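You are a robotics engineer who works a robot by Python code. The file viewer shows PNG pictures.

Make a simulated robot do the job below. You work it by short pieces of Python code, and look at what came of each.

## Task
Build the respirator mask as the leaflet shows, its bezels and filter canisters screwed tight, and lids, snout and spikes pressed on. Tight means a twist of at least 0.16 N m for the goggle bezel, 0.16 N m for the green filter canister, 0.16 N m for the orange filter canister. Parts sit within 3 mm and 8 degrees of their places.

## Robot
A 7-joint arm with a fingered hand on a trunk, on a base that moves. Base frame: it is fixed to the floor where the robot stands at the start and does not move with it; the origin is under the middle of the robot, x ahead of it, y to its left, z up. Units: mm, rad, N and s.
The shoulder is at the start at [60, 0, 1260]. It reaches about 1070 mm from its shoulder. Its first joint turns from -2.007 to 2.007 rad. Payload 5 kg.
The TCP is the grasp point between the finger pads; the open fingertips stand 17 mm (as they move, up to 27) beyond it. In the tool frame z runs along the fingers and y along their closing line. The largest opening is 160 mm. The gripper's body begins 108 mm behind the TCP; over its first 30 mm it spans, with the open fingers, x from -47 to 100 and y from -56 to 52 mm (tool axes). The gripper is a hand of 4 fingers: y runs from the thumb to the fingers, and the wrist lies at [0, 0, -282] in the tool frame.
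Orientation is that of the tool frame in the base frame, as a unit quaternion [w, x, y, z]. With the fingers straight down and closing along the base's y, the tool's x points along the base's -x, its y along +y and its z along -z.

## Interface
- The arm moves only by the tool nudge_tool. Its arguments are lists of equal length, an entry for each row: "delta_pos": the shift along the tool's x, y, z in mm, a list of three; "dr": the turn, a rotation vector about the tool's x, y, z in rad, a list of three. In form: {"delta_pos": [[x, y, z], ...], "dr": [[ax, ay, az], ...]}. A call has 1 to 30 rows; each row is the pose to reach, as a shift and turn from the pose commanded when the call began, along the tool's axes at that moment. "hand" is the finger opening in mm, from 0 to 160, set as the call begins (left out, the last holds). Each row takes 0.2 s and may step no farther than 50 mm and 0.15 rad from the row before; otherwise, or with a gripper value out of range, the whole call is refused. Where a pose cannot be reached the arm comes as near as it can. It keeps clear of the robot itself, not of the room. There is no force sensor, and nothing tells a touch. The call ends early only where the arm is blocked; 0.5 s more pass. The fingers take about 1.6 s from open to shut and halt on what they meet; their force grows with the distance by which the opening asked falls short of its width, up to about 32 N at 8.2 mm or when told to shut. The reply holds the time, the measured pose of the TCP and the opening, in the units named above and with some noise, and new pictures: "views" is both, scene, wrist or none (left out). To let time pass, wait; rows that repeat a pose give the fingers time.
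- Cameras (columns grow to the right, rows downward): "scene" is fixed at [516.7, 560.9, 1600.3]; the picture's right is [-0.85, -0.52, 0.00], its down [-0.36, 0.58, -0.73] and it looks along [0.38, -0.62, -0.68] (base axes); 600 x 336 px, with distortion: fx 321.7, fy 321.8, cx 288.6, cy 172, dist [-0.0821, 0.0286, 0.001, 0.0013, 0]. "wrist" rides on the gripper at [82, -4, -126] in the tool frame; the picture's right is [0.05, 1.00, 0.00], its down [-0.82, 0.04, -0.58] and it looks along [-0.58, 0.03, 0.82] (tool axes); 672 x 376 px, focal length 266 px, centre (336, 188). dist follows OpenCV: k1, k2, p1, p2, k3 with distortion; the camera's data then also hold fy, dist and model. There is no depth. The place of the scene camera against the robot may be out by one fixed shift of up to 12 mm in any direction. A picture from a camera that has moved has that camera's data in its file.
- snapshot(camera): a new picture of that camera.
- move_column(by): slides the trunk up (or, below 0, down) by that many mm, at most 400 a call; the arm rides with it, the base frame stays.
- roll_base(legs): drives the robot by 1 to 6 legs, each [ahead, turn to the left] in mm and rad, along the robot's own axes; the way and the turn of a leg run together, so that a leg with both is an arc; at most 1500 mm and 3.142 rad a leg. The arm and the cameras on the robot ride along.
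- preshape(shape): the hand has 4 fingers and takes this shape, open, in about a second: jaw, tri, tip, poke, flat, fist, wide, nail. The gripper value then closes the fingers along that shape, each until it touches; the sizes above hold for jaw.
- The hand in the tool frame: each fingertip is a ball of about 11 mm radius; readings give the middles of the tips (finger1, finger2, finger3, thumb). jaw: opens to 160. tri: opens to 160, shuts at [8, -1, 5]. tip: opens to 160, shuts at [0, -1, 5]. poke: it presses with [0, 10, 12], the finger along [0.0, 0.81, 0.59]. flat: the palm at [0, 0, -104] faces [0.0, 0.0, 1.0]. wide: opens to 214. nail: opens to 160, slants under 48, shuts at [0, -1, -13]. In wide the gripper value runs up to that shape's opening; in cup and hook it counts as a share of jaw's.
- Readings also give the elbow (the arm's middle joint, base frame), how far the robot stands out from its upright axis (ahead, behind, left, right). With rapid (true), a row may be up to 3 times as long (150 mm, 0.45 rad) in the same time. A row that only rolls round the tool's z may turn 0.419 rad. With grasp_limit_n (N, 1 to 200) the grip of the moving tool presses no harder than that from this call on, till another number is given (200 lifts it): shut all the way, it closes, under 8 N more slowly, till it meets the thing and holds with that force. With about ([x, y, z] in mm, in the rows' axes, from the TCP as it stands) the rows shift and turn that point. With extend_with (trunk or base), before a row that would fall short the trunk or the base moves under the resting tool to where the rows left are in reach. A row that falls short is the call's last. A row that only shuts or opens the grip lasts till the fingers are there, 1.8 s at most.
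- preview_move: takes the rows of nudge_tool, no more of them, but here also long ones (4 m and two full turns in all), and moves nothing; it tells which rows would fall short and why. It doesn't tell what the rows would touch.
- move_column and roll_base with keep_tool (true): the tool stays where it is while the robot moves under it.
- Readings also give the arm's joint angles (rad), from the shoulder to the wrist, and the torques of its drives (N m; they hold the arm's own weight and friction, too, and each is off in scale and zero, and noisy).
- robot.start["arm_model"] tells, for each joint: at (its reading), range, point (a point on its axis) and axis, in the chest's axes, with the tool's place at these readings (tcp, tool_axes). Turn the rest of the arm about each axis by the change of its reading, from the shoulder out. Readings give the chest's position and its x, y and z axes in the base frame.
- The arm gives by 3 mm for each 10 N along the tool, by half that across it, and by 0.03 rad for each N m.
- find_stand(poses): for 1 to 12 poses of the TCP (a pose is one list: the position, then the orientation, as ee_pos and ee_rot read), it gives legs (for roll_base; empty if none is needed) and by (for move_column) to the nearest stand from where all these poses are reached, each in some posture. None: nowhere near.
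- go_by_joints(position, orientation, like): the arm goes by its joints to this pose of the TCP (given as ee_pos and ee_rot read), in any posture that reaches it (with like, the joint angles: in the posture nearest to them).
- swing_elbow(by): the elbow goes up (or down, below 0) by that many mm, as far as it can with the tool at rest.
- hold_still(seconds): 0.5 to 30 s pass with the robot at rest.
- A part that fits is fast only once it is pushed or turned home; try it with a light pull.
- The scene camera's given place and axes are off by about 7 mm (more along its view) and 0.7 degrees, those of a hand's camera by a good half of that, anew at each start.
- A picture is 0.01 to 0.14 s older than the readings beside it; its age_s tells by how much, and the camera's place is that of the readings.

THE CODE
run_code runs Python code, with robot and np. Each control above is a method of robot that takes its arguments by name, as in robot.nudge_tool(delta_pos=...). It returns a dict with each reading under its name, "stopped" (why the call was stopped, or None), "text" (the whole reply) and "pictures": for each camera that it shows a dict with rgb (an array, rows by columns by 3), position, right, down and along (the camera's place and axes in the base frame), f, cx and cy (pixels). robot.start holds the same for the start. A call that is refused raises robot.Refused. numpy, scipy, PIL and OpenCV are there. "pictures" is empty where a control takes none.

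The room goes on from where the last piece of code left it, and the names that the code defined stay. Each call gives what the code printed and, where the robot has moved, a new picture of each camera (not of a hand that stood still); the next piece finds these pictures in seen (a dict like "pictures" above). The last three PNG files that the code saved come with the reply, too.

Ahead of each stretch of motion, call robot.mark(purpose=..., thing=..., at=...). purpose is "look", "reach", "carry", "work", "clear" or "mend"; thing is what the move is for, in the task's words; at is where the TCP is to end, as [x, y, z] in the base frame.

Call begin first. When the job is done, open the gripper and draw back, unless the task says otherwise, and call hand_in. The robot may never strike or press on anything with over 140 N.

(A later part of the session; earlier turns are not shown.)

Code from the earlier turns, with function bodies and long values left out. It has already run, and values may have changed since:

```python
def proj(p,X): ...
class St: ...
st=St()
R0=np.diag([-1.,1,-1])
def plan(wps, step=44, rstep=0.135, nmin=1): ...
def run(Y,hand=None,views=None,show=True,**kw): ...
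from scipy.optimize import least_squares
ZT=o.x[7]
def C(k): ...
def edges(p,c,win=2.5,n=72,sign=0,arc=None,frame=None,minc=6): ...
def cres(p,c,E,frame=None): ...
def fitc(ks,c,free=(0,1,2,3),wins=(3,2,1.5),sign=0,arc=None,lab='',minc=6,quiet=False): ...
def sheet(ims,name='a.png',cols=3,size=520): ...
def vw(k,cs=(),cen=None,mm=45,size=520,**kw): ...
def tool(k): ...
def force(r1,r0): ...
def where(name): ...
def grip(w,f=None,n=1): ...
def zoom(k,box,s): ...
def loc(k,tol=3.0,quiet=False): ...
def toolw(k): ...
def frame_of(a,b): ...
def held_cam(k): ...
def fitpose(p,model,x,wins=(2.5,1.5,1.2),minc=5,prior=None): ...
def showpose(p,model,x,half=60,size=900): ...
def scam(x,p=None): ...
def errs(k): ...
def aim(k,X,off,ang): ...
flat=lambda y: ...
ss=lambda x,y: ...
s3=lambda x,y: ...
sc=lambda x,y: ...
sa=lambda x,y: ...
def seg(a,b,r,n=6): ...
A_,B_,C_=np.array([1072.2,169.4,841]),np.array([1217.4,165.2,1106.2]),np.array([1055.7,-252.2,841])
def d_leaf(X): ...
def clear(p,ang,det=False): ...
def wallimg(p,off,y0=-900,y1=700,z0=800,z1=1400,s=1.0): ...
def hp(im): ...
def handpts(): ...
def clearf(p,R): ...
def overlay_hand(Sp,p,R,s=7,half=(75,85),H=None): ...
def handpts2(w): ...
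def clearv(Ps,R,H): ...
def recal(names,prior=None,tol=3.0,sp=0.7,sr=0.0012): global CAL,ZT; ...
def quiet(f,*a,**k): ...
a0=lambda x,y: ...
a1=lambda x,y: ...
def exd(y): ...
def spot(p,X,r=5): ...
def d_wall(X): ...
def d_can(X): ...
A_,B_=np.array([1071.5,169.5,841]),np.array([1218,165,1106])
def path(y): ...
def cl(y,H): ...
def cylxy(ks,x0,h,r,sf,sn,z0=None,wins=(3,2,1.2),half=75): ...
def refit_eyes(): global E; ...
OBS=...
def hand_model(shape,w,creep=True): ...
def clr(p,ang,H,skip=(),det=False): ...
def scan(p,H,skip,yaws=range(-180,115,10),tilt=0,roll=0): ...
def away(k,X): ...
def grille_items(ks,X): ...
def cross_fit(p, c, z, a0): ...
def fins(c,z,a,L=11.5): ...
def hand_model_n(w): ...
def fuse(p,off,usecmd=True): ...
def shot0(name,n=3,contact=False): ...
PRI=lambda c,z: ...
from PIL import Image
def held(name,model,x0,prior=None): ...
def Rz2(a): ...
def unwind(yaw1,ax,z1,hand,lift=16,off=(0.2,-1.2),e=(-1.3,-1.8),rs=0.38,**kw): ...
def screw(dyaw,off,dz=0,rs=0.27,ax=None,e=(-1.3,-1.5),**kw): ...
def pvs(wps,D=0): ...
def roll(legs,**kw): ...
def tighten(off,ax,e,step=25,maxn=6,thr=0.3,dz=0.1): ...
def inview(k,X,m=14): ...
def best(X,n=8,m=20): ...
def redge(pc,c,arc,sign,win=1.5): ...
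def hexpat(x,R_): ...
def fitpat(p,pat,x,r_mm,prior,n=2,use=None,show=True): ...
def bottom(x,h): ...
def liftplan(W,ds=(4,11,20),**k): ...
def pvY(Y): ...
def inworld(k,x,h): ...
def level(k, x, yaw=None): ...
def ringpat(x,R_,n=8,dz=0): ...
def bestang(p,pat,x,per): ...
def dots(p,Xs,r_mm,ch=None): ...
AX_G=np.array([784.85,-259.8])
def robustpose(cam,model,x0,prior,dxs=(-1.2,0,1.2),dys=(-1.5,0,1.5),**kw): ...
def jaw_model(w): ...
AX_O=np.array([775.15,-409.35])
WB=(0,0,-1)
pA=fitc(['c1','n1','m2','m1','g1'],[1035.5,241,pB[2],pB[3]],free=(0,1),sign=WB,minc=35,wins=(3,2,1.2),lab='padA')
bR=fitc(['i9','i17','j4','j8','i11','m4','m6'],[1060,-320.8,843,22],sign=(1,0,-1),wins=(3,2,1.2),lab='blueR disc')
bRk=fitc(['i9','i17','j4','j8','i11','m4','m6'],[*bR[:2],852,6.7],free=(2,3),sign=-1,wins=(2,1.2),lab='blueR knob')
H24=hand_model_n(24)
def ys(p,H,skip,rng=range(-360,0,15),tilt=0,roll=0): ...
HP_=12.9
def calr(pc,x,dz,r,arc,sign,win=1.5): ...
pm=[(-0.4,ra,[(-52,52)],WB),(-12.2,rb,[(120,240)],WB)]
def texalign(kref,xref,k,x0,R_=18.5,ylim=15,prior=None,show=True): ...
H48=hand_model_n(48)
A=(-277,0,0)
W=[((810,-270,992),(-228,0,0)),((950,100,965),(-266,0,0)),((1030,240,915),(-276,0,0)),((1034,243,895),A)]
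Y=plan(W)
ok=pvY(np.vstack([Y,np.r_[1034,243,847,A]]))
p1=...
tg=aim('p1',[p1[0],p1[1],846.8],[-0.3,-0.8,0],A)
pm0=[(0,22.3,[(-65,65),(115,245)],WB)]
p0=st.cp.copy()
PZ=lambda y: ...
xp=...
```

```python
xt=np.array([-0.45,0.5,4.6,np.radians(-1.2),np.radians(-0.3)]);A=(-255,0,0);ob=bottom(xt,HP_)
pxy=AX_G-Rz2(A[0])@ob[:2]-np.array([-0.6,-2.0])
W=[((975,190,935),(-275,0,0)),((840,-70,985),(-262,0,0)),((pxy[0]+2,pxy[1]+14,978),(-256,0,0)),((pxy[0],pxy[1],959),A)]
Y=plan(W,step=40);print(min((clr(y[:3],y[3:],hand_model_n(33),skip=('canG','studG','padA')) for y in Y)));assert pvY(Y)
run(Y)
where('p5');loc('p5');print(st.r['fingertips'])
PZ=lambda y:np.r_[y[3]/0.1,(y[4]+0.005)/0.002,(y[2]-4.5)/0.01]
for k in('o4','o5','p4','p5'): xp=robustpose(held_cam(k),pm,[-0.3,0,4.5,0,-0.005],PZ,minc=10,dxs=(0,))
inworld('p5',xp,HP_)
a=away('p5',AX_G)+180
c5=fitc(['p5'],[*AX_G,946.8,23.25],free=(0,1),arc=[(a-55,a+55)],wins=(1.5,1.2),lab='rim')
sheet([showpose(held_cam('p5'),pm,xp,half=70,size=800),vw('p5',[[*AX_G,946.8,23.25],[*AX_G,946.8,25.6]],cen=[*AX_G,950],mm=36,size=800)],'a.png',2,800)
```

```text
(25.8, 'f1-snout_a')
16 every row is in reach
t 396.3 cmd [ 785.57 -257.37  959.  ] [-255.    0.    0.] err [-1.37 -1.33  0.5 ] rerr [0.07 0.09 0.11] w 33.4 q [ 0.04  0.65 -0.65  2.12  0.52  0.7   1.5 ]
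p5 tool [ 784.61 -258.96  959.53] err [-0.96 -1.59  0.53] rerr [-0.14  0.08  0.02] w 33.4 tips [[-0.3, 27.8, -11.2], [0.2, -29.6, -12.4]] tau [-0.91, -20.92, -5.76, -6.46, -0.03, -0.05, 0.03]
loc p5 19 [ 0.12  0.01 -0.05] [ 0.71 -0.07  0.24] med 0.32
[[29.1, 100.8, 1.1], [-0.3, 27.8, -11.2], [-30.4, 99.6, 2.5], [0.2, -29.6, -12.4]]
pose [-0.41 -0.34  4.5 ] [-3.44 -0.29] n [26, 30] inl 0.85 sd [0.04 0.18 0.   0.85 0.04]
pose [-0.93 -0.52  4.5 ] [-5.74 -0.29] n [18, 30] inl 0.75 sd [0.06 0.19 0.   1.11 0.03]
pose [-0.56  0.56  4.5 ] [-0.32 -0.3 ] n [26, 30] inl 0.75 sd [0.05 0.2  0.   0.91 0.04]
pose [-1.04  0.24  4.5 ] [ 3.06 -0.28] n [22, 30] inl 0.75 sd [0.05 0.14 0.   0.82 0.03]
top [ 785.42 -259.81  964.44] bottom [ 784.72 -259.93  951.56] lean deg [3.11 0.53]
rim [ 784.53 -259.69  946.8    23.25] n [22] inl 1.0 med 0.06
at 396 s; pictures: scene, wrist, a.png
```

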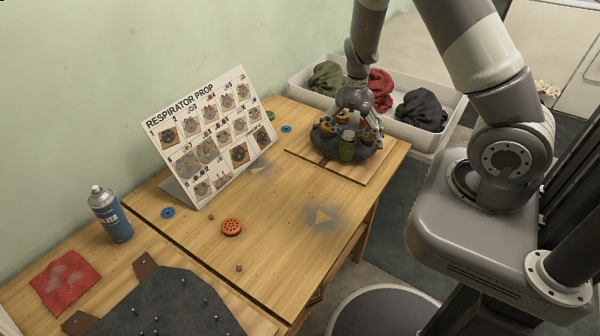

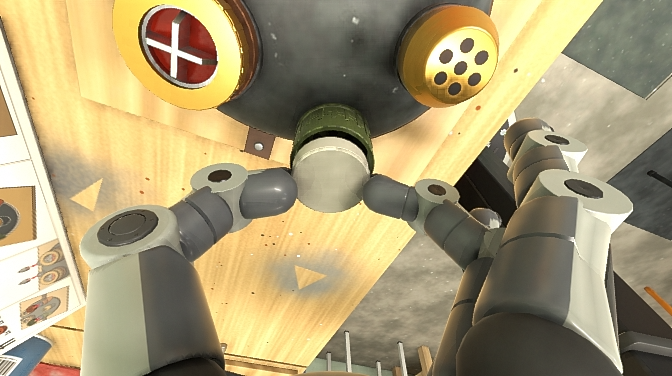

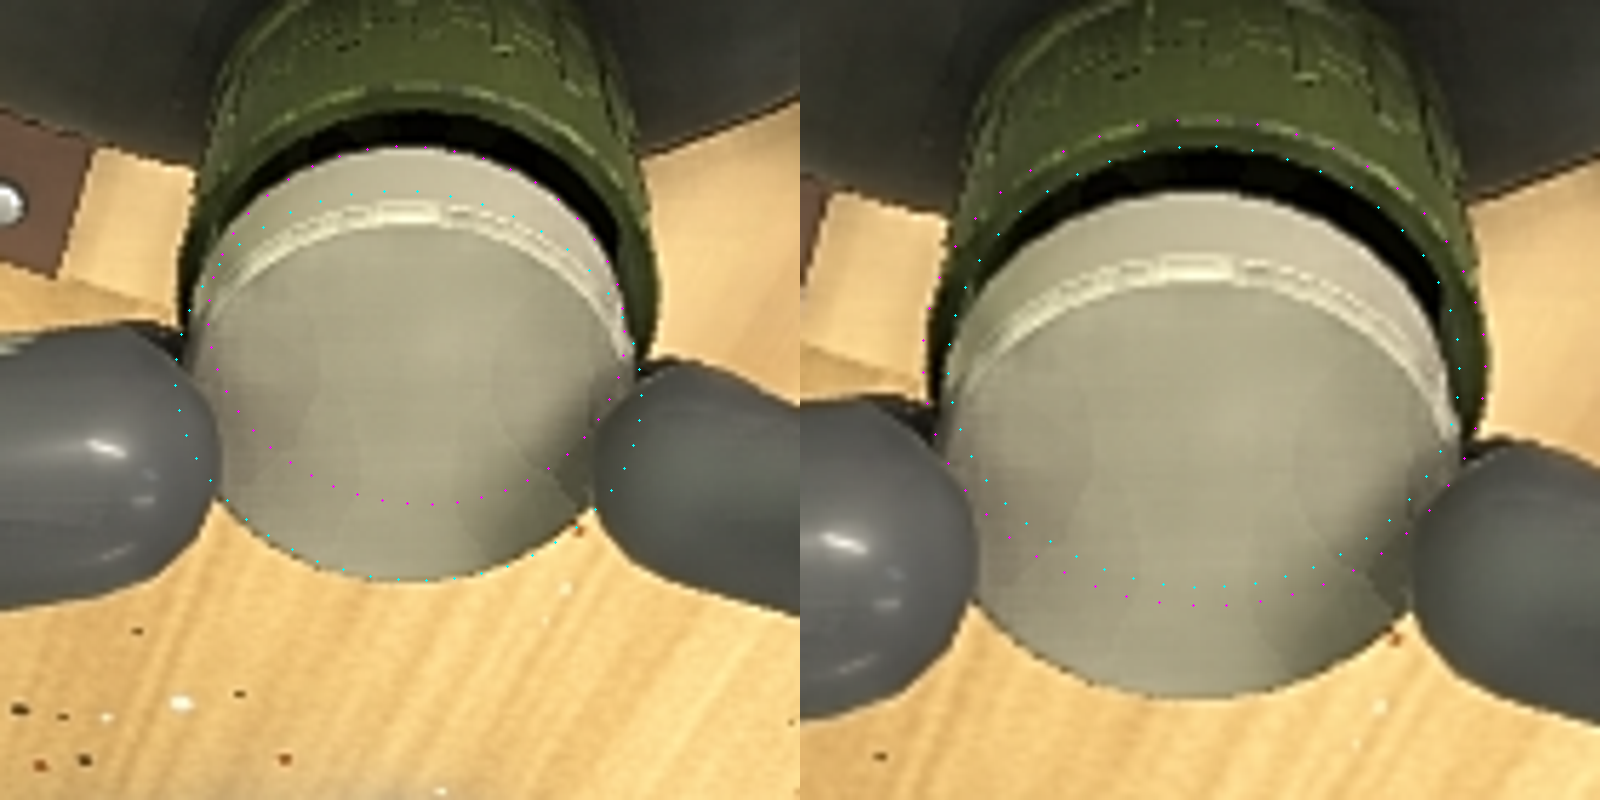

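```python
xt=np.array([-0.6,0.45,4.5,np.radians(-0.5),np.radians(-0.3)]);inworld('p5',xt,HP_)
A=level('p5',xt);ob=bottom(xt,HP_);tg=aim('p5',[784.6,-259.7,939.3],ob,A);print(A,tg)
r0_=st.r
run(np.array([np.r_[tg+[0,0,d],A] for d in (10,7.5,4,0)]))
print(force(st.r,r0_)[0]);where('p6');loc('p6',quiet=True);print(st.r['fingertips'])
xp=robustpose(held_cam('p6'),pm0,xt,lambda y:y[3:]/0.1,minc=10,dxs=(0,));inworld('p6',xp,HP_)
sheet([vw('p6',[[*AX_G,946.8,23.25]],cen=[*AX_G,946],mm=36,size=800)],'a.png',1,800)
```

```text
top [ 785.1  -259.44  964.44] bottom [ 785.17 -259.35  951.54] lean deg [-0.32 -0.4 ]
(np.float64(-255.0), np.float64(-0.30665500780518), np.float64(0.41527578747249894)) [ 785.05 -257.66  946.75]
t 397.5 cmd [ 785.05 -257.66  946.75] [-255.     -0.31    0.42] err [-0.25 -0.94 -0.05] rerr [-0.    0.28 -0.14] w 33.4 q [ 0.05  0.68 -0.64  2.11  0.55  0.68  1.49]
[-0.01 -0.32 -0.09]
p6 tool [ 785.16 -258.87  946.75] err [ 0.11 -1.2   0.  ] rerr [ 0.03  0.08 -0.02] w 33.4 tips [[-0.3, 27.8, -11.2], [0.2, -29.6, -12.4]] tau [-0.19, -21.03, -5.62, -6.56, -0.05, -0.12, -0.01]
[[29.1, 100.8, 1.1], [-0.3, 27.8, -11.2], [-30.4, 99.6, 2.5], [0.2, -29.6, -12.4]]
pose [1.03 0.43 1.24] [-1.69 -0.69] n [62] inl 0.95 sd [0.3  0.05 0.49 0.29 0.47]
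top [ 784.57 -258.21  949.22] bottom [ 784.8  -258.04  936.32] lean deg [-1.02 -0.77]
at 397 s; pictures: scene, wrist, a.png
```

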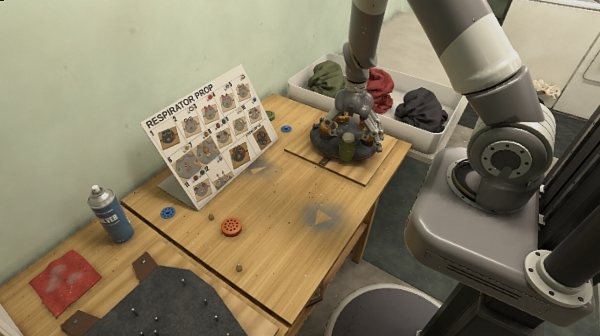

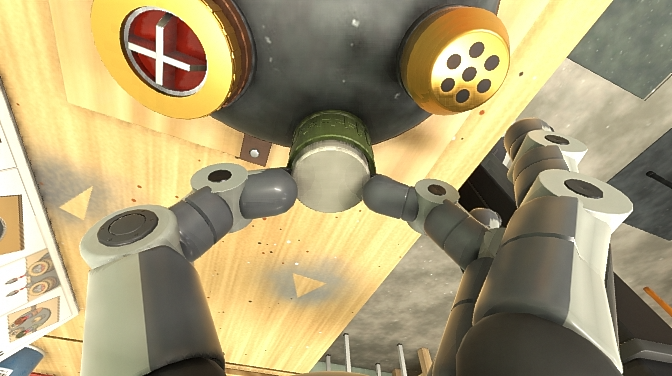

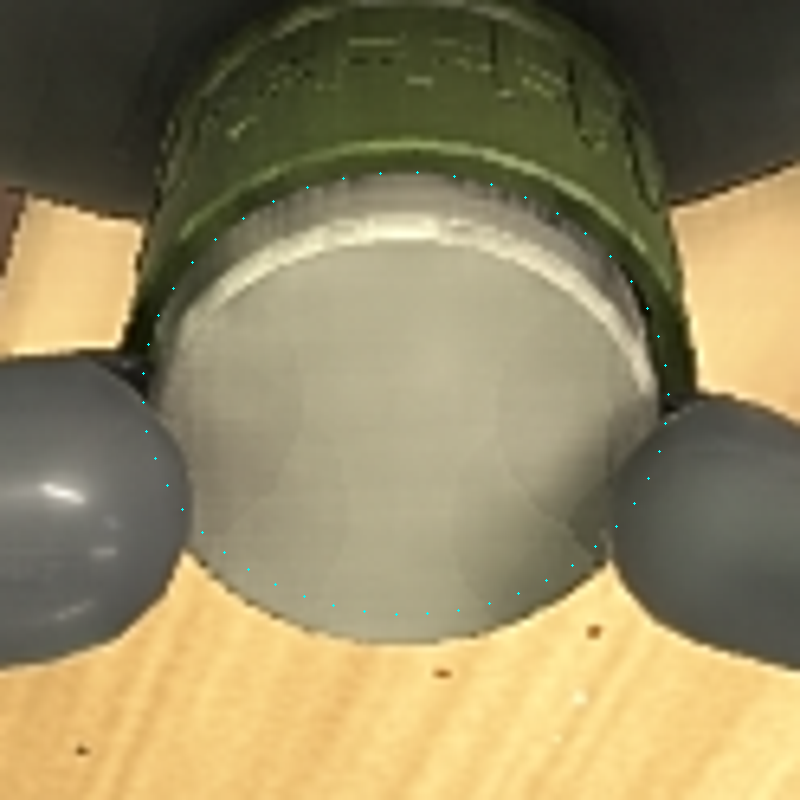

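```python
robot.mark(purpose='clear',thing='second white filter pad',at=[785,-258,977])
p0=st.cp.copy()
run([np.r_[p0+[0,0,d],A[0],A[1]*f_,A[2]*f_] for d,f_ in ((-0.5,1),(-0.5,1),(3,1),(15,0.6),(30,0))],hand=45,grasp_limit_n=200)
where('p7');loc('p7',quiet=True)
im1=vw('p7',[[*AX_G,946.8,23.25],[*AX_G,941.6,22.3]],cen=[*AX_G,944],mm=34,size=600)
OBS.pop('padA',None)
bL=fitc(['p1','p2','p4'],[1142,224.6,843,22.6],free=(0,1),sign=(1,0,-1),wins=(4,2,1.2),lab='blueL disc')
bLk=fitc(['p1','p2','p4'],[*bL[:2],851.7,6.25],free=(0,1),sign=-1,wins=(2,1.2),lab='blueL knob')
im2=vw('p2',[bL,bLk],mm=30,size=600)
sheet([im1,im2],'a.png',2,600)
OBS.update(blueL=(*bL[:2],22.5,843),blueL_k=(*bL[:2],6.5,852))
print(A_,B_,C_)
for k in('p1','p2'):
    p=C(k);print(proj(p,A_),proj(p,B_),proj(p,C_))
res=[]
for y in range(-110,-60,5):
    for t in (-10,-7,-4,0,4,7,10):
        for ro in (-6,0,6,10):
            res.append((clr((*bL[:2],846),(y,t,ro),H24,skip=('blueL',)),y,t,ro))
res.sort(key=lambda r:-r[0][0]);print(res[:12]);print([r for r in res if r[3]==0][:8])
```

```text
t 399.7 cmd [ 785.05 -257.66  976.75] [-255.   -0.    0.] err [-1.45 -1.54  2.85] rerr [-0.16 -0.02 -0.05] w 46.5 q [ 0.01  0.61 -0.69  2.12  0.48  0.73  1.51]
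p7 tool [ 784.01 -259.09  978.42] err [-1.04 -1.42  1.67] rerr [-0.25 -0.02 -0.06] w 46.5 tips [[-0.3, 32.7, -11.9], [0.3, -34.8, -13.7]] tau [-0.89, -20.3, -5.9, -7.31, -0.2, 0.05, 0.04]
blueL disc [1144.22  223.33  843.     22.6 ] n [72, 67, 37] inl 0.74 med 0.25
blueL knob [1144.13  223.36  851.7     6.25] n [72, 70, 34] inl 0.81 med 0.16
[1071.5  169.5  841. ] [1218  165 1106] [1055.7 -252.2  841. ]
[[257.99  29.91]] [[1250.56 -126.15]] [[ 514.49 1487.94]]
[[230.91  40.09]] [[872.31 -73.75]] [[ 458.63 1027.73]]
[((28.2, 'palm-leaf'), -90, 10, 10), ((27.1, 'palm-leaf'), -85, 10, 10), ((27.0, 'palm-can'), -85, 10, 6), ((24.9, 'f1-can'), -80, 10, 6), ((24.7, 'f1-can'), -80, 10, 10), ((21.6, 'palm-leaf'), -90, 7, 10), ((20.6, 'palm-leaf'), -95, 7, 10), ((20.6, 'palm-leaf'), -90, 7, 6), ((20.5, 'palm-leaf'), -85, 7, 10), ((20.4, 'palm-leaf'), -85, 7, 6), ((20.3, 'palm-leaf'), -80, 7, 6), ((20.0, 'f1-can'), -75, 10, 10)]
[((19.5, 'palm-leaf'), -80, 7, 0), ((19.5, 'f1-can'), -75, 10, 0), ((19.3, 'palm-can'), -80, 10, 0), ((18.4, 'palm-leaf'), -75, 7, 0), ((16.7, 'f1-can'), -70, 7, 0), ((16.3, 'cam-can'), -85, 7, 0), ((14.7, 'cam-can'), -85, 10, 0), ((13.9, 'palm-leaf'), -85, 4, 0)]
at 400 s; pictures: scene, wrist, a.png
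```

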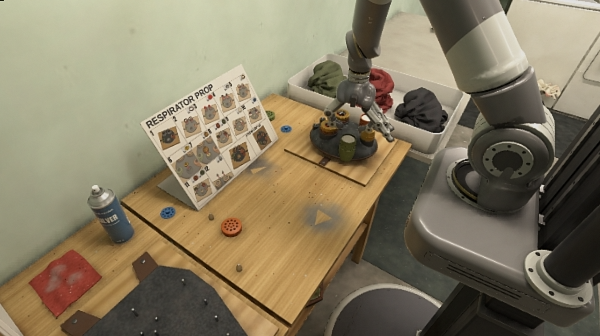

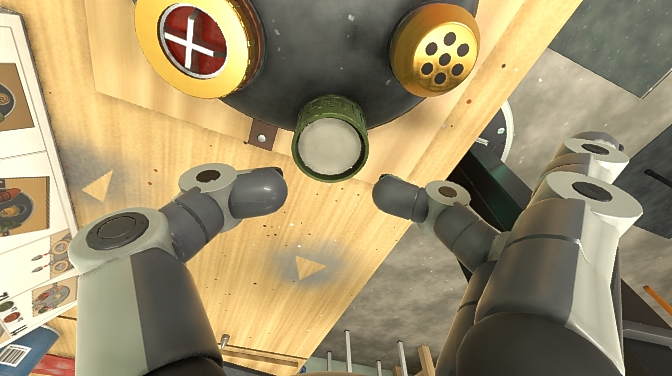

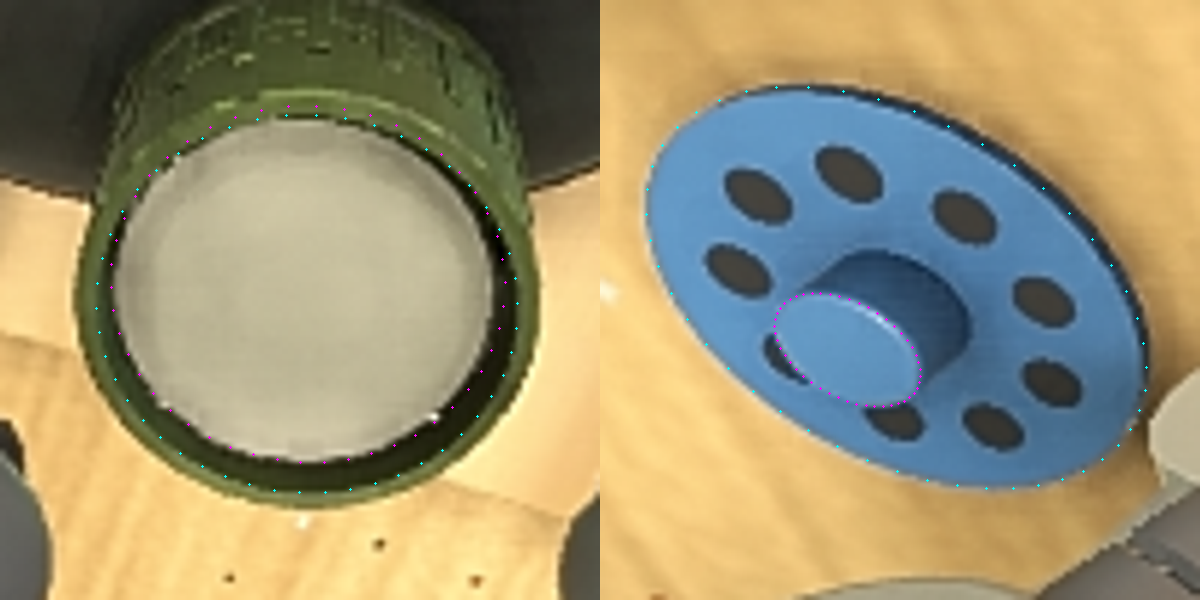

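```python
lg=fitc(['i9','j4','j11','j12'],[1168,-354.4,856.5,28],sign=0,wins=(3,2,1.2),lab='lidG')
sheet([vw(k,[lg,[*lg[:2],ZT,28.8]],mm=40) for k in ['i9','j4','j11','j12']],'a.png',4,400)
res=[]
for y in range(-180,-150,3):
    for t in (0,):
        for ro in (-3,0):
            res.append((clr((*bR[:2],846),(y,t,ro),H24,skip=('blueR',),det=25),y,t,ro))
for r in res: print(r)
A=(-165,0,0)
W=[((860,-300,990),(-232,0,0)),((1020,-345,955),(-178,0,0)),((1060,-325,915),(-166,0,0)),((1062,-319,890),A)]
Y=plan(W);print(min((clr(y[:3],y[3:],H48) for y in Y)));ok=pvY(np.vstack([Y,np.r_[1062,-319,845,A]]))
```

```text
lidG [1168.22 -351.05  856.65   28.78] n [70, 55, 53, 64] inl 0.93 med 0.08
({'f3-board': 20.7, 'th-leaf': 5.2}, -180, 0, -3)
({'f3-board': 21.0, 'th-leaf': 3.1, 'palm-leaf': 22.5}, -180, 0, 0)
({'th-leaf': 6.7}, -177, 0, -3)
({'th-leaf': 4.7, 'palm-leaf': 22.9}, -177, 0, 0)
({'th-leaf': 8.4}, -174, 0, -3)
({'th-leaf': 6.4, 'palm-leaf': 23.4}, -174, 0, 0)
({'th-leaf': 9.8}, -171, 0, -3)
({'th-leaf': 8.3, 'palm-leaf': 24.2}, -171, 0, 0)
({'th-leaf': 11.4}, -168, 0, -3)
({'th-leaf': 9.9, 'cam-leaf': 20.9}, -168, 0, 0)
({'th-leaf': 13.2, 'cam-leaf': 23.7}, -165, 0, -3)
({'th-leaf': 11.7, 'cam-leaf': 16.6}, -165, 0, 0)
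({'th-leaf': 15.0, 'cam-leaf': 19.3}, -162, 0, -3)
({'th-leaf': 13.6, 'cam-leaf': 12.3}, -162, 0, 0)
({'f1-lidG': 24.7, 'th-leaf': 17.0, 'cam-leaf': 15.0}, -159, 0, -3)
({'f1-lidG': 24.9, 'th-leaf': 15.6, 'cam-leaf': 8.1}, -159, 0, 0)
({'f1-lidG': 19.5, 'th-leaf': 19.0, 'cam-leaf': 10.8}, -156, 0, -3)
({'f1-lidG': 19.7, 'th-leaf': 17.7, 'cam-leaf': 4.0}, -156, 0, 0)
({'f1-lidG': 14.2, 'th-leaf': 21.1, 'cam-leaf': 6.6}, -153, 0, -3)
({'f1-lidG': 14.4, 'th-leaf': 19.8, 'cam-leaf': 0.1}, -153, 0, 0)
(16.9, 'cam-leaf')
15 every row is in reach
at 400 s; pictures: scene, wrist, a.png
```

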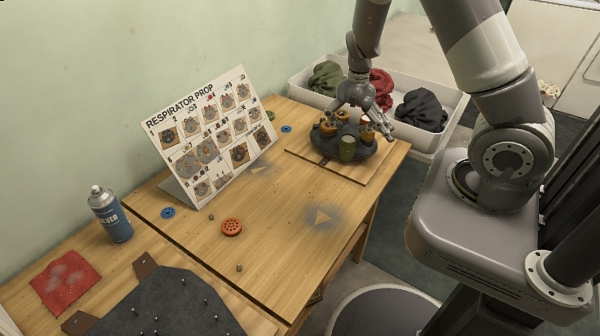

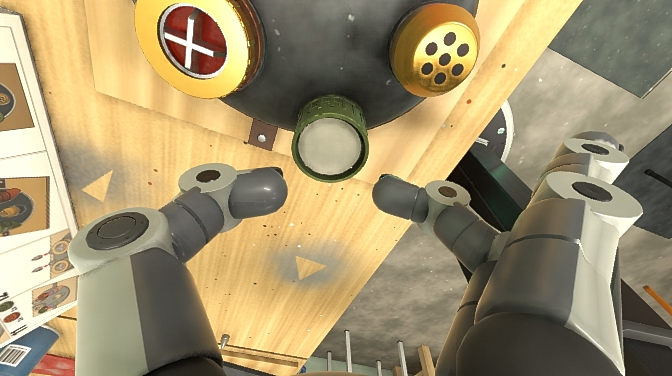

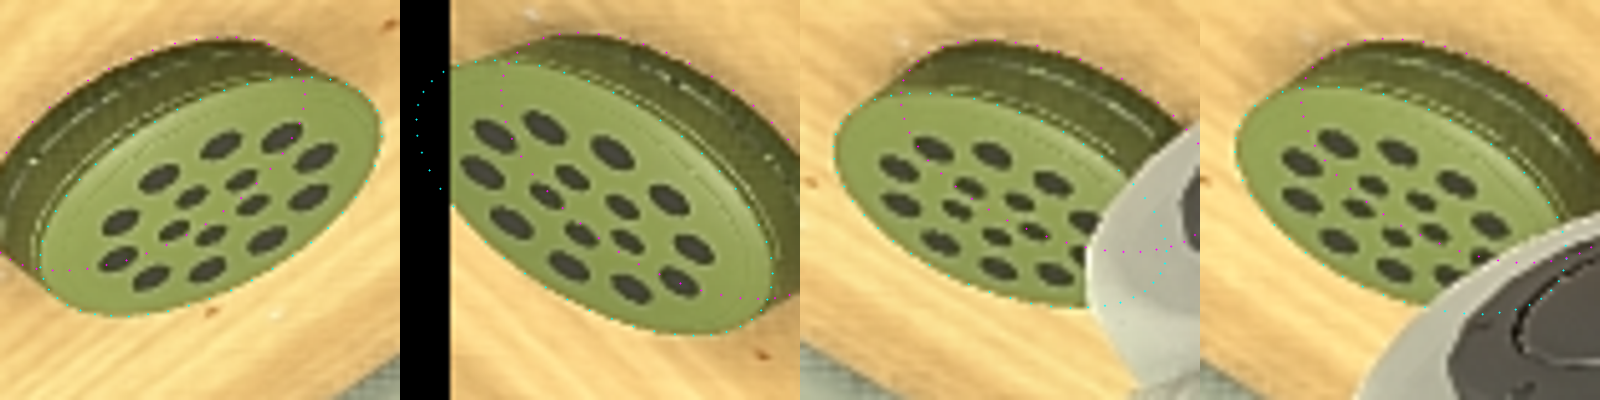

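```python
OBS['lidG']=(*lg[:2],28.8,856.7)
robot.mark(purpose='reach',thing='blue disc',at=[1061,-320,845])
A=(-164,0,0)
W=[((860,-300,990),(-232,0,0)),((1020,-345,955),(-178,0,0)),((1060,-325,910),(-165,0,0)),((1062,-319,880),A)]
Y=plan(W);run(Y,hand=24)
where('q1');loc('q1');print(st.r['fingertips'])
p=C('q1');x0=np.r_[bR[:2],843,0,0,0];x0[5]=bestang(p,lambda y:ringpat(y,14.5),x0,45)
k1=fitc(['q1'],bRk,free=(0,1),sign=-1,wins=(1.5,1.2),lab='knob')
d1=fitc(['q1'],bR,free=(0,1,3),sign=(1,0,-1),wins=(1.5,1.2),lab='disc')
xd=fitpat(p,lambda y:ringpat(y,y[6]),np.r_[x0,14.5],2.8,lambda y:np.r_[(y[2]-843)/0.01,y[3:5]/0.0005],n=3)
sheet([vw('q1',[k1,d1],mm=32,size=700)],'a.png',1,700)
```

```text
t 403.0 cmd [1062. -319.  880.] [-164.    0.    0.] err [-0.6 -1.4  0.5] rerr [-0.03  0.23 -0.02] w 24.0 q [ 0.33  1.23 -0.26  0.96 -0.01  1.15  0.38]
q1 tool [1061.02 -320.1   880.38] err [-0.98 -1.1   0.38] rerr [-0.02  0.15 -0.06] w 24.0 tips [[-0.4, 21.3, -11.6], [-0.3, -23.9, -14.3]] tau [-0.3, -34.84, -3.36, -10.58, -0.06, -0.08, 0.0]
loc q1 17 [-0.    0.08  0.08] [-0.41  0.3   0.53] med 0.23
[[30.5, 122.9, -13.1], [-0.4, 21.3, -11.6], [-29.6, 124.9, -14.7], [-0.3, -23.9, -14.3]]
knob [1061.19 -320.72  851.72    6.25] n [61] inl 0.49 med 0.52
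disc [1061.27 -320.42  843.02   22.51] n [72] inl 1.0 med 0.08
pat [1062.18 -319.44  843.  ] [ 0. -0.] [ 6.17 13.53] n 7 rms px 1.781 sd [0.37 0.05 0.01 0.03 0.03]
at 403 s; pictures: scene, wrist, a.png
```

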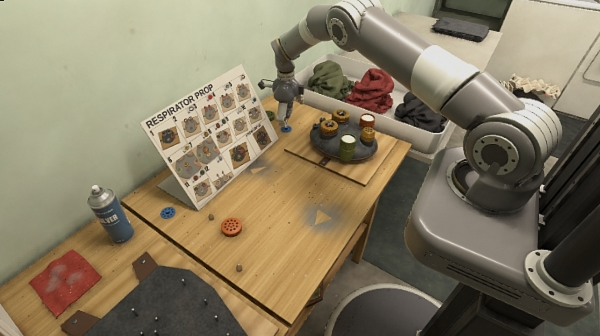

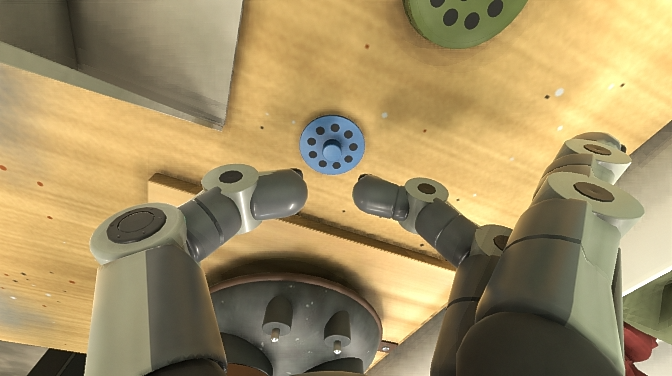

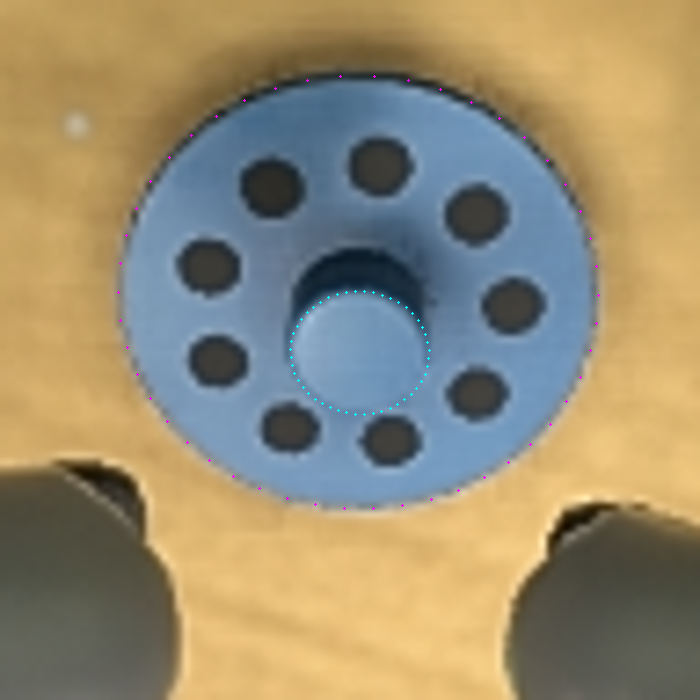

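```python
x0=np.r_[d1[:2],843,0,0,0];x0[5]=bestang(p,lambda y:ringpat(y,14.4,9),x0,40)
def dots(p,Xs,r_mm,ch=None):
    g=p['rgb'].astype(float).max(2);out=[]
    for X in Xs:
        u,v=proj(p,X)[0];rp=r_mm*p['f']/((np.array(X)-p['position'])@p['along'])*1.4
        for it in range(3):
            u0,v0=int(round(u)),int(round(v));R_=int(np.ceil(rp))+1
            if not(R_<u0<672-R_ and R_<v0<376-R_): u=np.nan;break
            yy,xx=np.mgrid[v0-R_:v0+R_+1,u0-R_:u0+R_+1];wv=g[yy,xx];d=np.hypot(xx-u,yy-v)
            bg=np.median(wv[(d>rp*0.85)&(d<rp*1.1)]);lo=np.percentile(wv[d<rp*0.6],20)
            wt=np.clip(((bg+lo)/2-wv)/(bg-lo+1e-6)*1.6+0.5,0,1)*(d<rp)
            if wt.sum()<1 or bg-lo<4: u=np.nan;break
            u,v=(wt*xx).sum()/wt.sum(),(wt*yy).sum()/wt.sum()
        out.append((u,v))
    return np.array(out)
xd=fitpat(p,lambda y:ringpat(y,y[6],9),np.r_[x0,14.4],2.9,lambda y:np.r_[(y[2]-843)/0.01,y[3:5]/0.0005],n=3);RB=xd[6]
tg=aim('q1',[xd[0],xd[1],845.0],[-0.3,-1.0,0],A);print(tg)
run(np.array([np.r_[tg+[0,0,d],A] for d in (26,13,4,0)]))
where('q2');loc('q2');tp,tR=toolw('q2')
x0=np.r_[R0@tR.T@(xd[:3]-tp),0,0,xd[5]-A[0]];print(x0)
def vis9(x,half=50,far=False):
    a=(x[5]+40*np.arange(9))%360;return (abs(a-180)<half+15)|(((a<25)|(a>335))&far)
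xq=fitpat(held_cam('q2'),lambda y:ringpat(y,RB,9),x0,2.9,lambda y:np.r_[y[3:5]/0.002,(y[2]-x0[2])/0.3],use=vis9(x0,70))
Image.fromarray(zoom('q2',(250,110,410,240),7)).save('a.png')
```

```text
pat [1060.98 -320.53  843.  ] [-0. -0.] [11.04 14.52] n 9 rms px 0.025 sd [0.02 0.02 0.01 0.03 0.03]
[1062.5  -320.65  843.98]
t 404.3 cmd [1062.5  -320.65  843.98] [-164.    0.    0.] err [-1.3  -3.35  1.02] rerr [-0.03  0.23 -0.13] w 24.0 q [ 0.35  1.31 -0.26  0.92  0.    1.11  0.39]
q2 tool [1061.09 -323.08  844.65] err [-1.41 -2.43  0.67] rerr [-0.08  0.2  -0.07] w 24.0 tips [[-0.4, 21.3, -11.6], [-0.3, -23.9, -14.3]] tau [-0.81, -36.1, -3.27, -10.63, -0.04, -0.15, 0.04]
loc q2 10 [-0.02 -0.02  0.03] [-0.15  0.77  0.48] med 0.28
[ -0.5   -1.81  -2.1    0.     0.   175.04]
pat [-1.07 -1.88 -0.95] [-0.01  0.05] [175.05] n 5 rms px 0.445 sd [0.27 0.08 0.49 0.11 0.13]
at 404 s; pictures: scene, wrist, a.png
```

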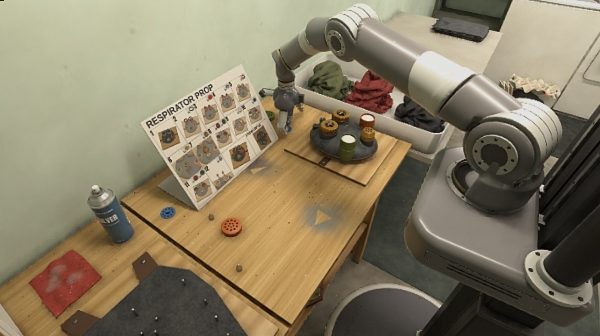

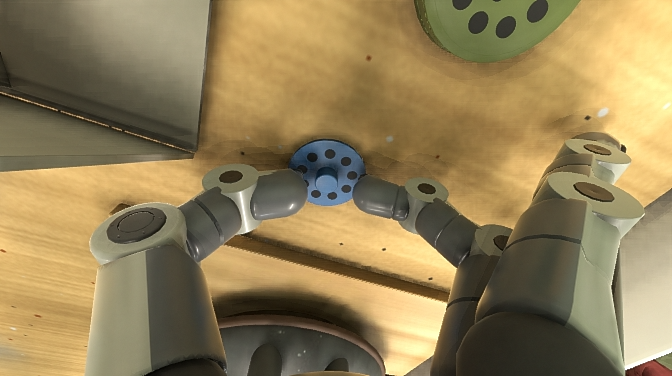

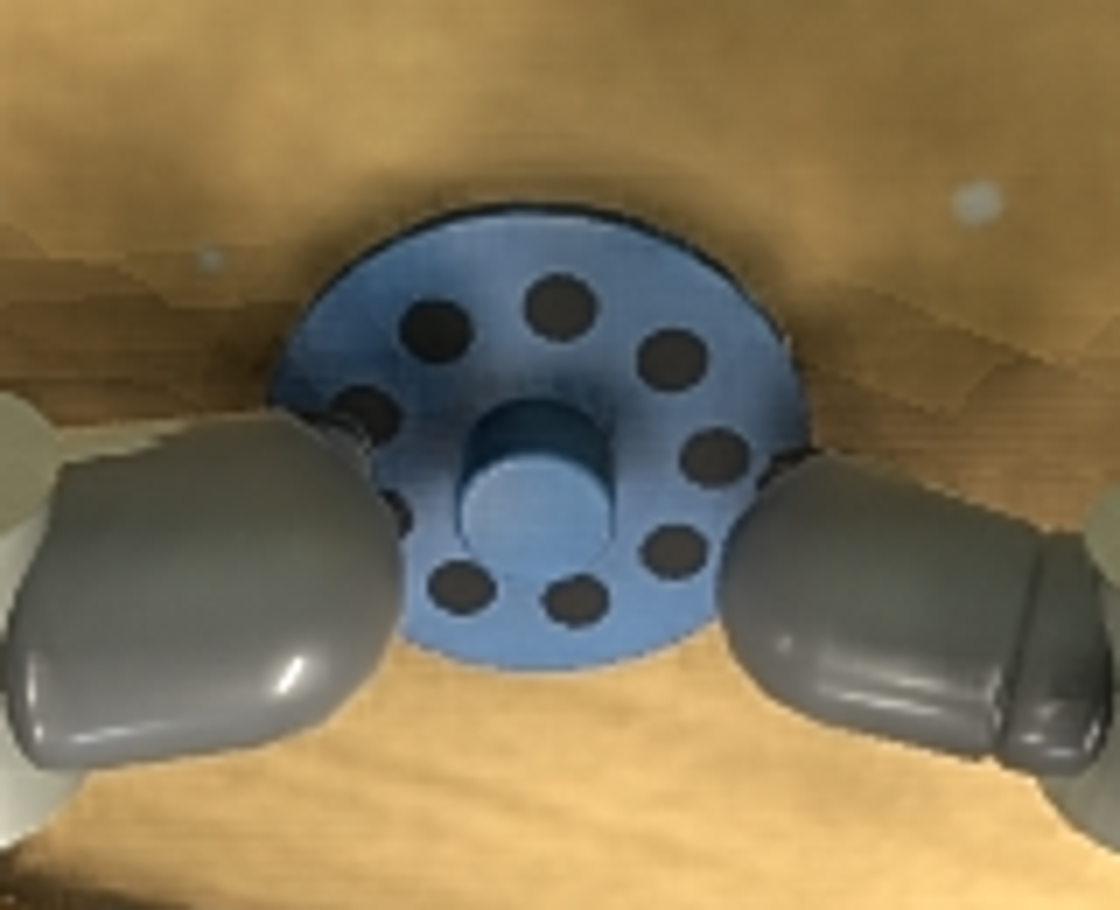

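```python
pcq=held_cam('q2');xq=x0.copy()
rn=calr(pcq,xq,-2.0,22.4,[(115,245)],(1,0,-1));rf=calr(pcq,xq,-0.3,22.4,[(-35,35)],(1,0,-1))
grip(0,5,n=2);print(st.r['fingertips'])
assert 1<st.w<14
robot.mark(purpose='carry',thing='blue disc',at=[775,-409,948])
p0=st.cp.copy()
run([np.r_[p0+[0,0,d],A] for d in (4,12,20,30,42)])
where('q3');print(st.r['fingertips'])
def discpose(k,x0,sign=(1,0,-1),far=True,prior=None,half=48):
    pc=held_cam(k);x=np.array(x0,float)
    a=(x[5]+40*np.arange(9))%360;use=abs(a-180)<half
    for w_ in (2,1.3,1.1):
        F=frame_of(x[3],x[4]);uv=dots(pc,ringpat(x,RB,9),2.9);ok=use&~np.isnan(uv[:,0])
        S=[(dz,r_,edges(pc,np.r_[x[:3]+F[:,2]*dz,r_],w_,n=90,sign=sign,arc=arc,frame=F,minc=4)) for dz,r_,arc in [(-2.0,rn,[(112,248)])]+([(-0.3,rf,[(-8,8)])] if far else [])]
        def res(y):
            F=frame_of(y[3],y[4])
            return np.concatenate([((proj(pc,ringpat(y,RB,9))-uv)[ok]*3).ravel()]+[cres(pc,np.r_[y[:3]+F[:,2]*dz,r_],E,F) for dz,r_,E in S if len(E)]+[y[3:5]/0.2]+([prior(y)] if prior else []))
        o=least_squares(res,x,x_scale=[1,1,1,.02,.02,1],loss='cauchy',f_scale=0.4);x=o.x
    print(k,'disc',x[:3],np.degrees(x[3:5]),x[5].round(1),'dots',ok.sum(),'edges',[len(s_[2]) for s_ in S],'inl',(abs(o.fun)<0.5).mean().round(2),'sd',0.3*np.sqrt(np.diag(np.linalg.pinv(o.jac.T@o.jac)))[:5]*[1,1,1,57,57])
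    return x
discpose('q2',xq)
xq=discpose('q3',xq+[0,-0.3,-2,0,0,0])
dm=[(-2.0,rn,None,0),(8.7,6.3,None,0)]
sheet([showpose(held_cam('q3'),dm,xq,half=52,size=900)],'a.png',1,900)
```

```text
[22.13] 33 0.11
[22.58] 18 0.07
grip t 406.0 w 5.0 tips [[0.2, 12.4, -12.2], [-0.1, -16.9, -13.9]]
[[30.6, 112.6, -3.3], [0.2, 12.4, -12.2], [-30.1, 113.0, -4.8], [-0.1, -16.9, -13.9]]
t 407.4 cmd [1062.5  -320.65  885.98] [-164.    0.    0.] err [-0.5  -2.05  2.52] rerr [-0.13  0.1  -0.13] w 4.9 q [ 0.34  1.23 -0.27  0.96 -0.02  1.15  0.38]
q3 tool [1061.6  -322.08  887.79] err [-0.9  -1.43  1.81] rerr [-0.15  0.09 -0.11] w 4.9 tips [[0.2, 12.4, -12.2], [-0.1, -16.9, -13.9]] tau [-0.63, -34.63, -3.77, -11.15, -0.19, -0.01, -0.05]
[[29.9, 100.8, 2.6], [0.2, 12.4, -12.2], [-29.5, 108.7, -2.0], [-0.1, -16.9, -13.9]]
q2 disc [-1.15 -1.85 -0.88] [-0.65  0.97] 175.1 dots 3 edges [34, 4] inl 0.96 sd [0.2  0.09 0.36 1.11 0.36]
q3 disc [-0.96 -1.22 -2.63] [-0.24  0.04] 174.6 dots 3 edges [34, 4] inl 0.89 sd [0.26 0.08 0.49 1.15 0.46]
at 407 s; pictures: scene, wrist, a.png
```

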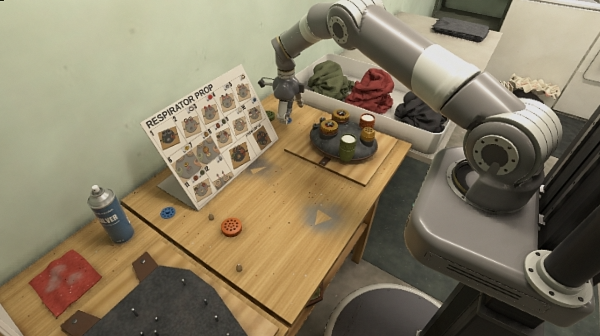

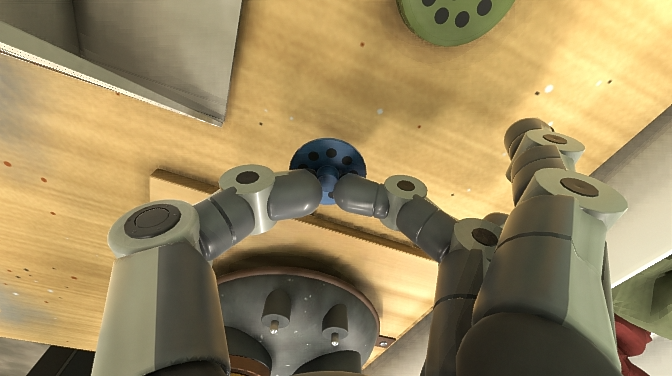

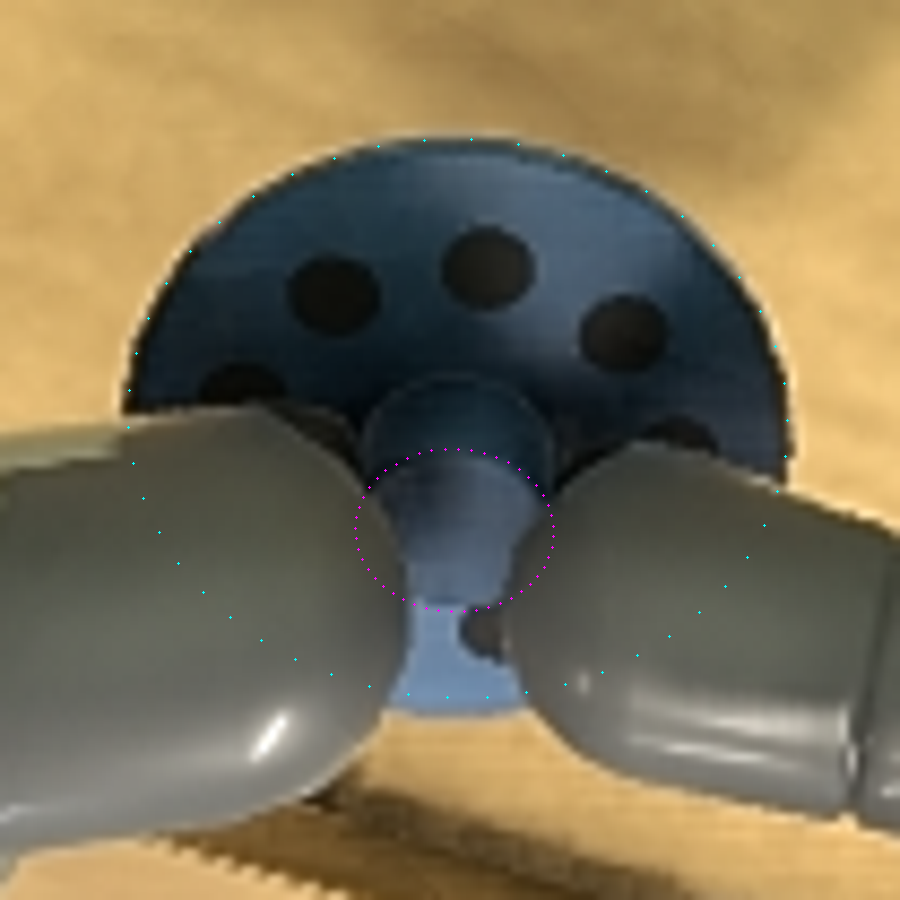

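```python
BIAS=np.array([0.62,0.0,-1.2,0,0,0]);xq3=xq.copy();xt=xq+BIAS
A=(-210,0,0);ob=bottom(xt,2.4)
pxy=AX_O-Rz2(A[0])@ob[:2]-np.array([-0.5,-1.7])
W=[((1020,-345,945),(-170,0,0)),((880,-392,987),(-196,0,0)),((pxy[0]+12,pxy[1]+1,977),(-209,0,0)),((pxy[0],pxy[1],957),A)]
H5=hand_model_n(5)
Y=plan(W,step=38);print(min((clr(y[:3],y[3:],H5,skip=('canO','studO','blueR')) for y in Y)));assert pvY(Y)
run(Y)
where('q4');loc('q4');print(st.r['fingertips'])
xq=discpose('q4',xq3,sign=0,prior=lambda y:[(y[2]-xq3[2])/0.05])
inworld('q4',xq+BIAS,2.4)
a=away('q4',AX_O)+180
c5=fitc(['q4'],[*AX_O,946.7,23.25],free=(0,1),arc=[(a-55,a+55)],wins=(1.5,1.2),lab='rim')
sheet([np.clip(showpose(held_cam('q4'),dm,xq,half=60,size=800)*1.5,0,255).astype(np.uint8),vw('q4',[[*AX_O,946.7,23.25],[*AX_O,946.7,25.6]],cen=[*AX_O,950],mm=36,size=800)],'a.png',2,800)
```

```text
(27.9, 'cam-leaf')
11 every row is in reach
t 410.0 cmd [ 774.74 -408.55  957.  ] [-210.    0.    0.] err [-0.94 -1.85  2.1 ] rerr [ 0.12  0.44 -0.02] w 4.6 q [ 0.5   0.75 -0.44  1.8   0.25  0.82  0.68]
q4 tool [ 774.02 -410.1   958.5 ] err [-0.72 -1.55  1.5 ] rerr [-0.07  0.47 -0.05] w 4.6 tips [[0.2, 12.4, -12.2], [-0.1, -16.9, -13.9]] tau [-0.68, -26.46, -5.22, -8.61, -0.21, 0.03, 0.03]
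loc q4 9 [ 0.04  0.   -0.  ] [ 0.18 -0.04  0.11] med 0.19
[[29.9, 100.8, 2.6], [0.2, 12.4, -12.2], [-29.5, 108.7, -2.0], [-0.1, -16.9, -13.9]]
q4 disc [-1.33 -1.11 -2.63] [ 0.21 -0.76] 174.8 dots 3 edges [31, 4] inl 0.84 sd [0.06 0.14 0.02 1.72 0.37]
top [ 775.33 -409.44  954.8 ] bottom [ 775.28 -409.43  952.4 ] lean deg [ 1.23 -0.17]
rim [ 774.56 -409.09  946.7    23.25] n [15] inl 0.93 med 0.12
at 410 s; pictures: scene, wrist, a.png
```

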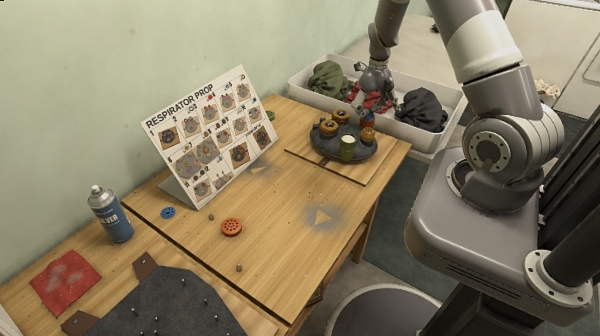

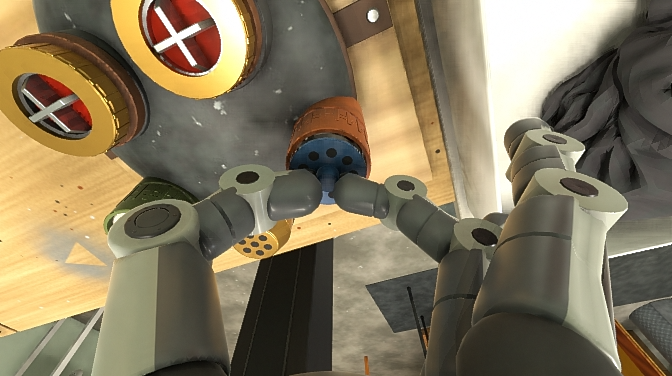

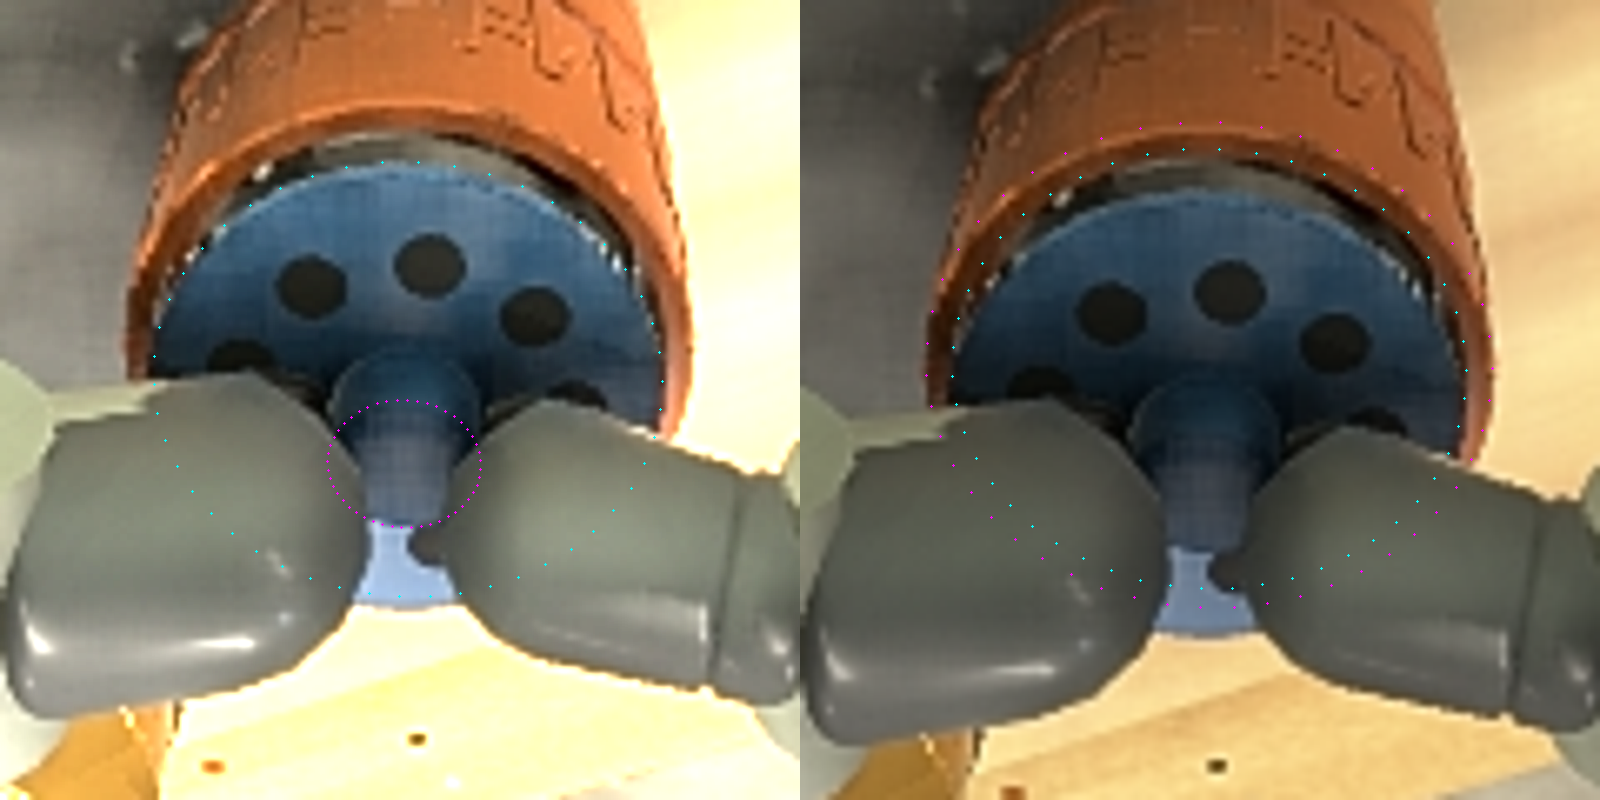

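```python
p0=st.cp+[-0.35,0.2,0];r0_=st.r
run([np.r_[p0+[0,0,-d],A] for d in (2.5,5,7.5,10.0)])
print(force(st.r,r0_)[0]);where('q5');loc('q5',quiet=True)
xq=discpose('q5',xq,sign=0,prior=lambda y:[(y[2]-xq3[2])/0.5]);inworld('q5',xq+BIAS,2.4)
sheet([vw('q5',[[*AX_O,946.7,23.25]],cen=[*AX_O,946],mm=34,size=800)],'a.png',1,800)
```

```text
t 411.1 cmd [ 774.39 -408.35  947.  ] [-210.    0.    0.] err [-0.59 -2.55  1.2 ] rerr [ 0.12  0.44 -0.02] w 4.6 q [ 0.51  0.77 -0.43  1.8   0.27  0.8   0.68]
[ 0.63 -0.47 -1.53]
q5 tool [ 773.71 -410.4   948.27] err [-0.68 -2.05  1.27] rerr [ 0.03  0.46 -0.05] w 4.6 tips [[0.2, 12.4, -12.2], [-0.1, -16.9, -13.9]] tau [-0.31, -26.26, -4.79, -8.33, -0.09, -0.14, -0.01]
q5 disc [-2.32 -0.69  0.05] [2.04 2.55] 176.1 dots 3 edges [32, 4] inl 0.82 sd [0.39 0.13 0.73 1.41 0.59]
top [ 775.42 -410.31  947.52] bottom [ 775.45 -410.44  945.12] lean deg [-0.71  2.98]
at 411 s; pictures: scene, wrist, a.png
```

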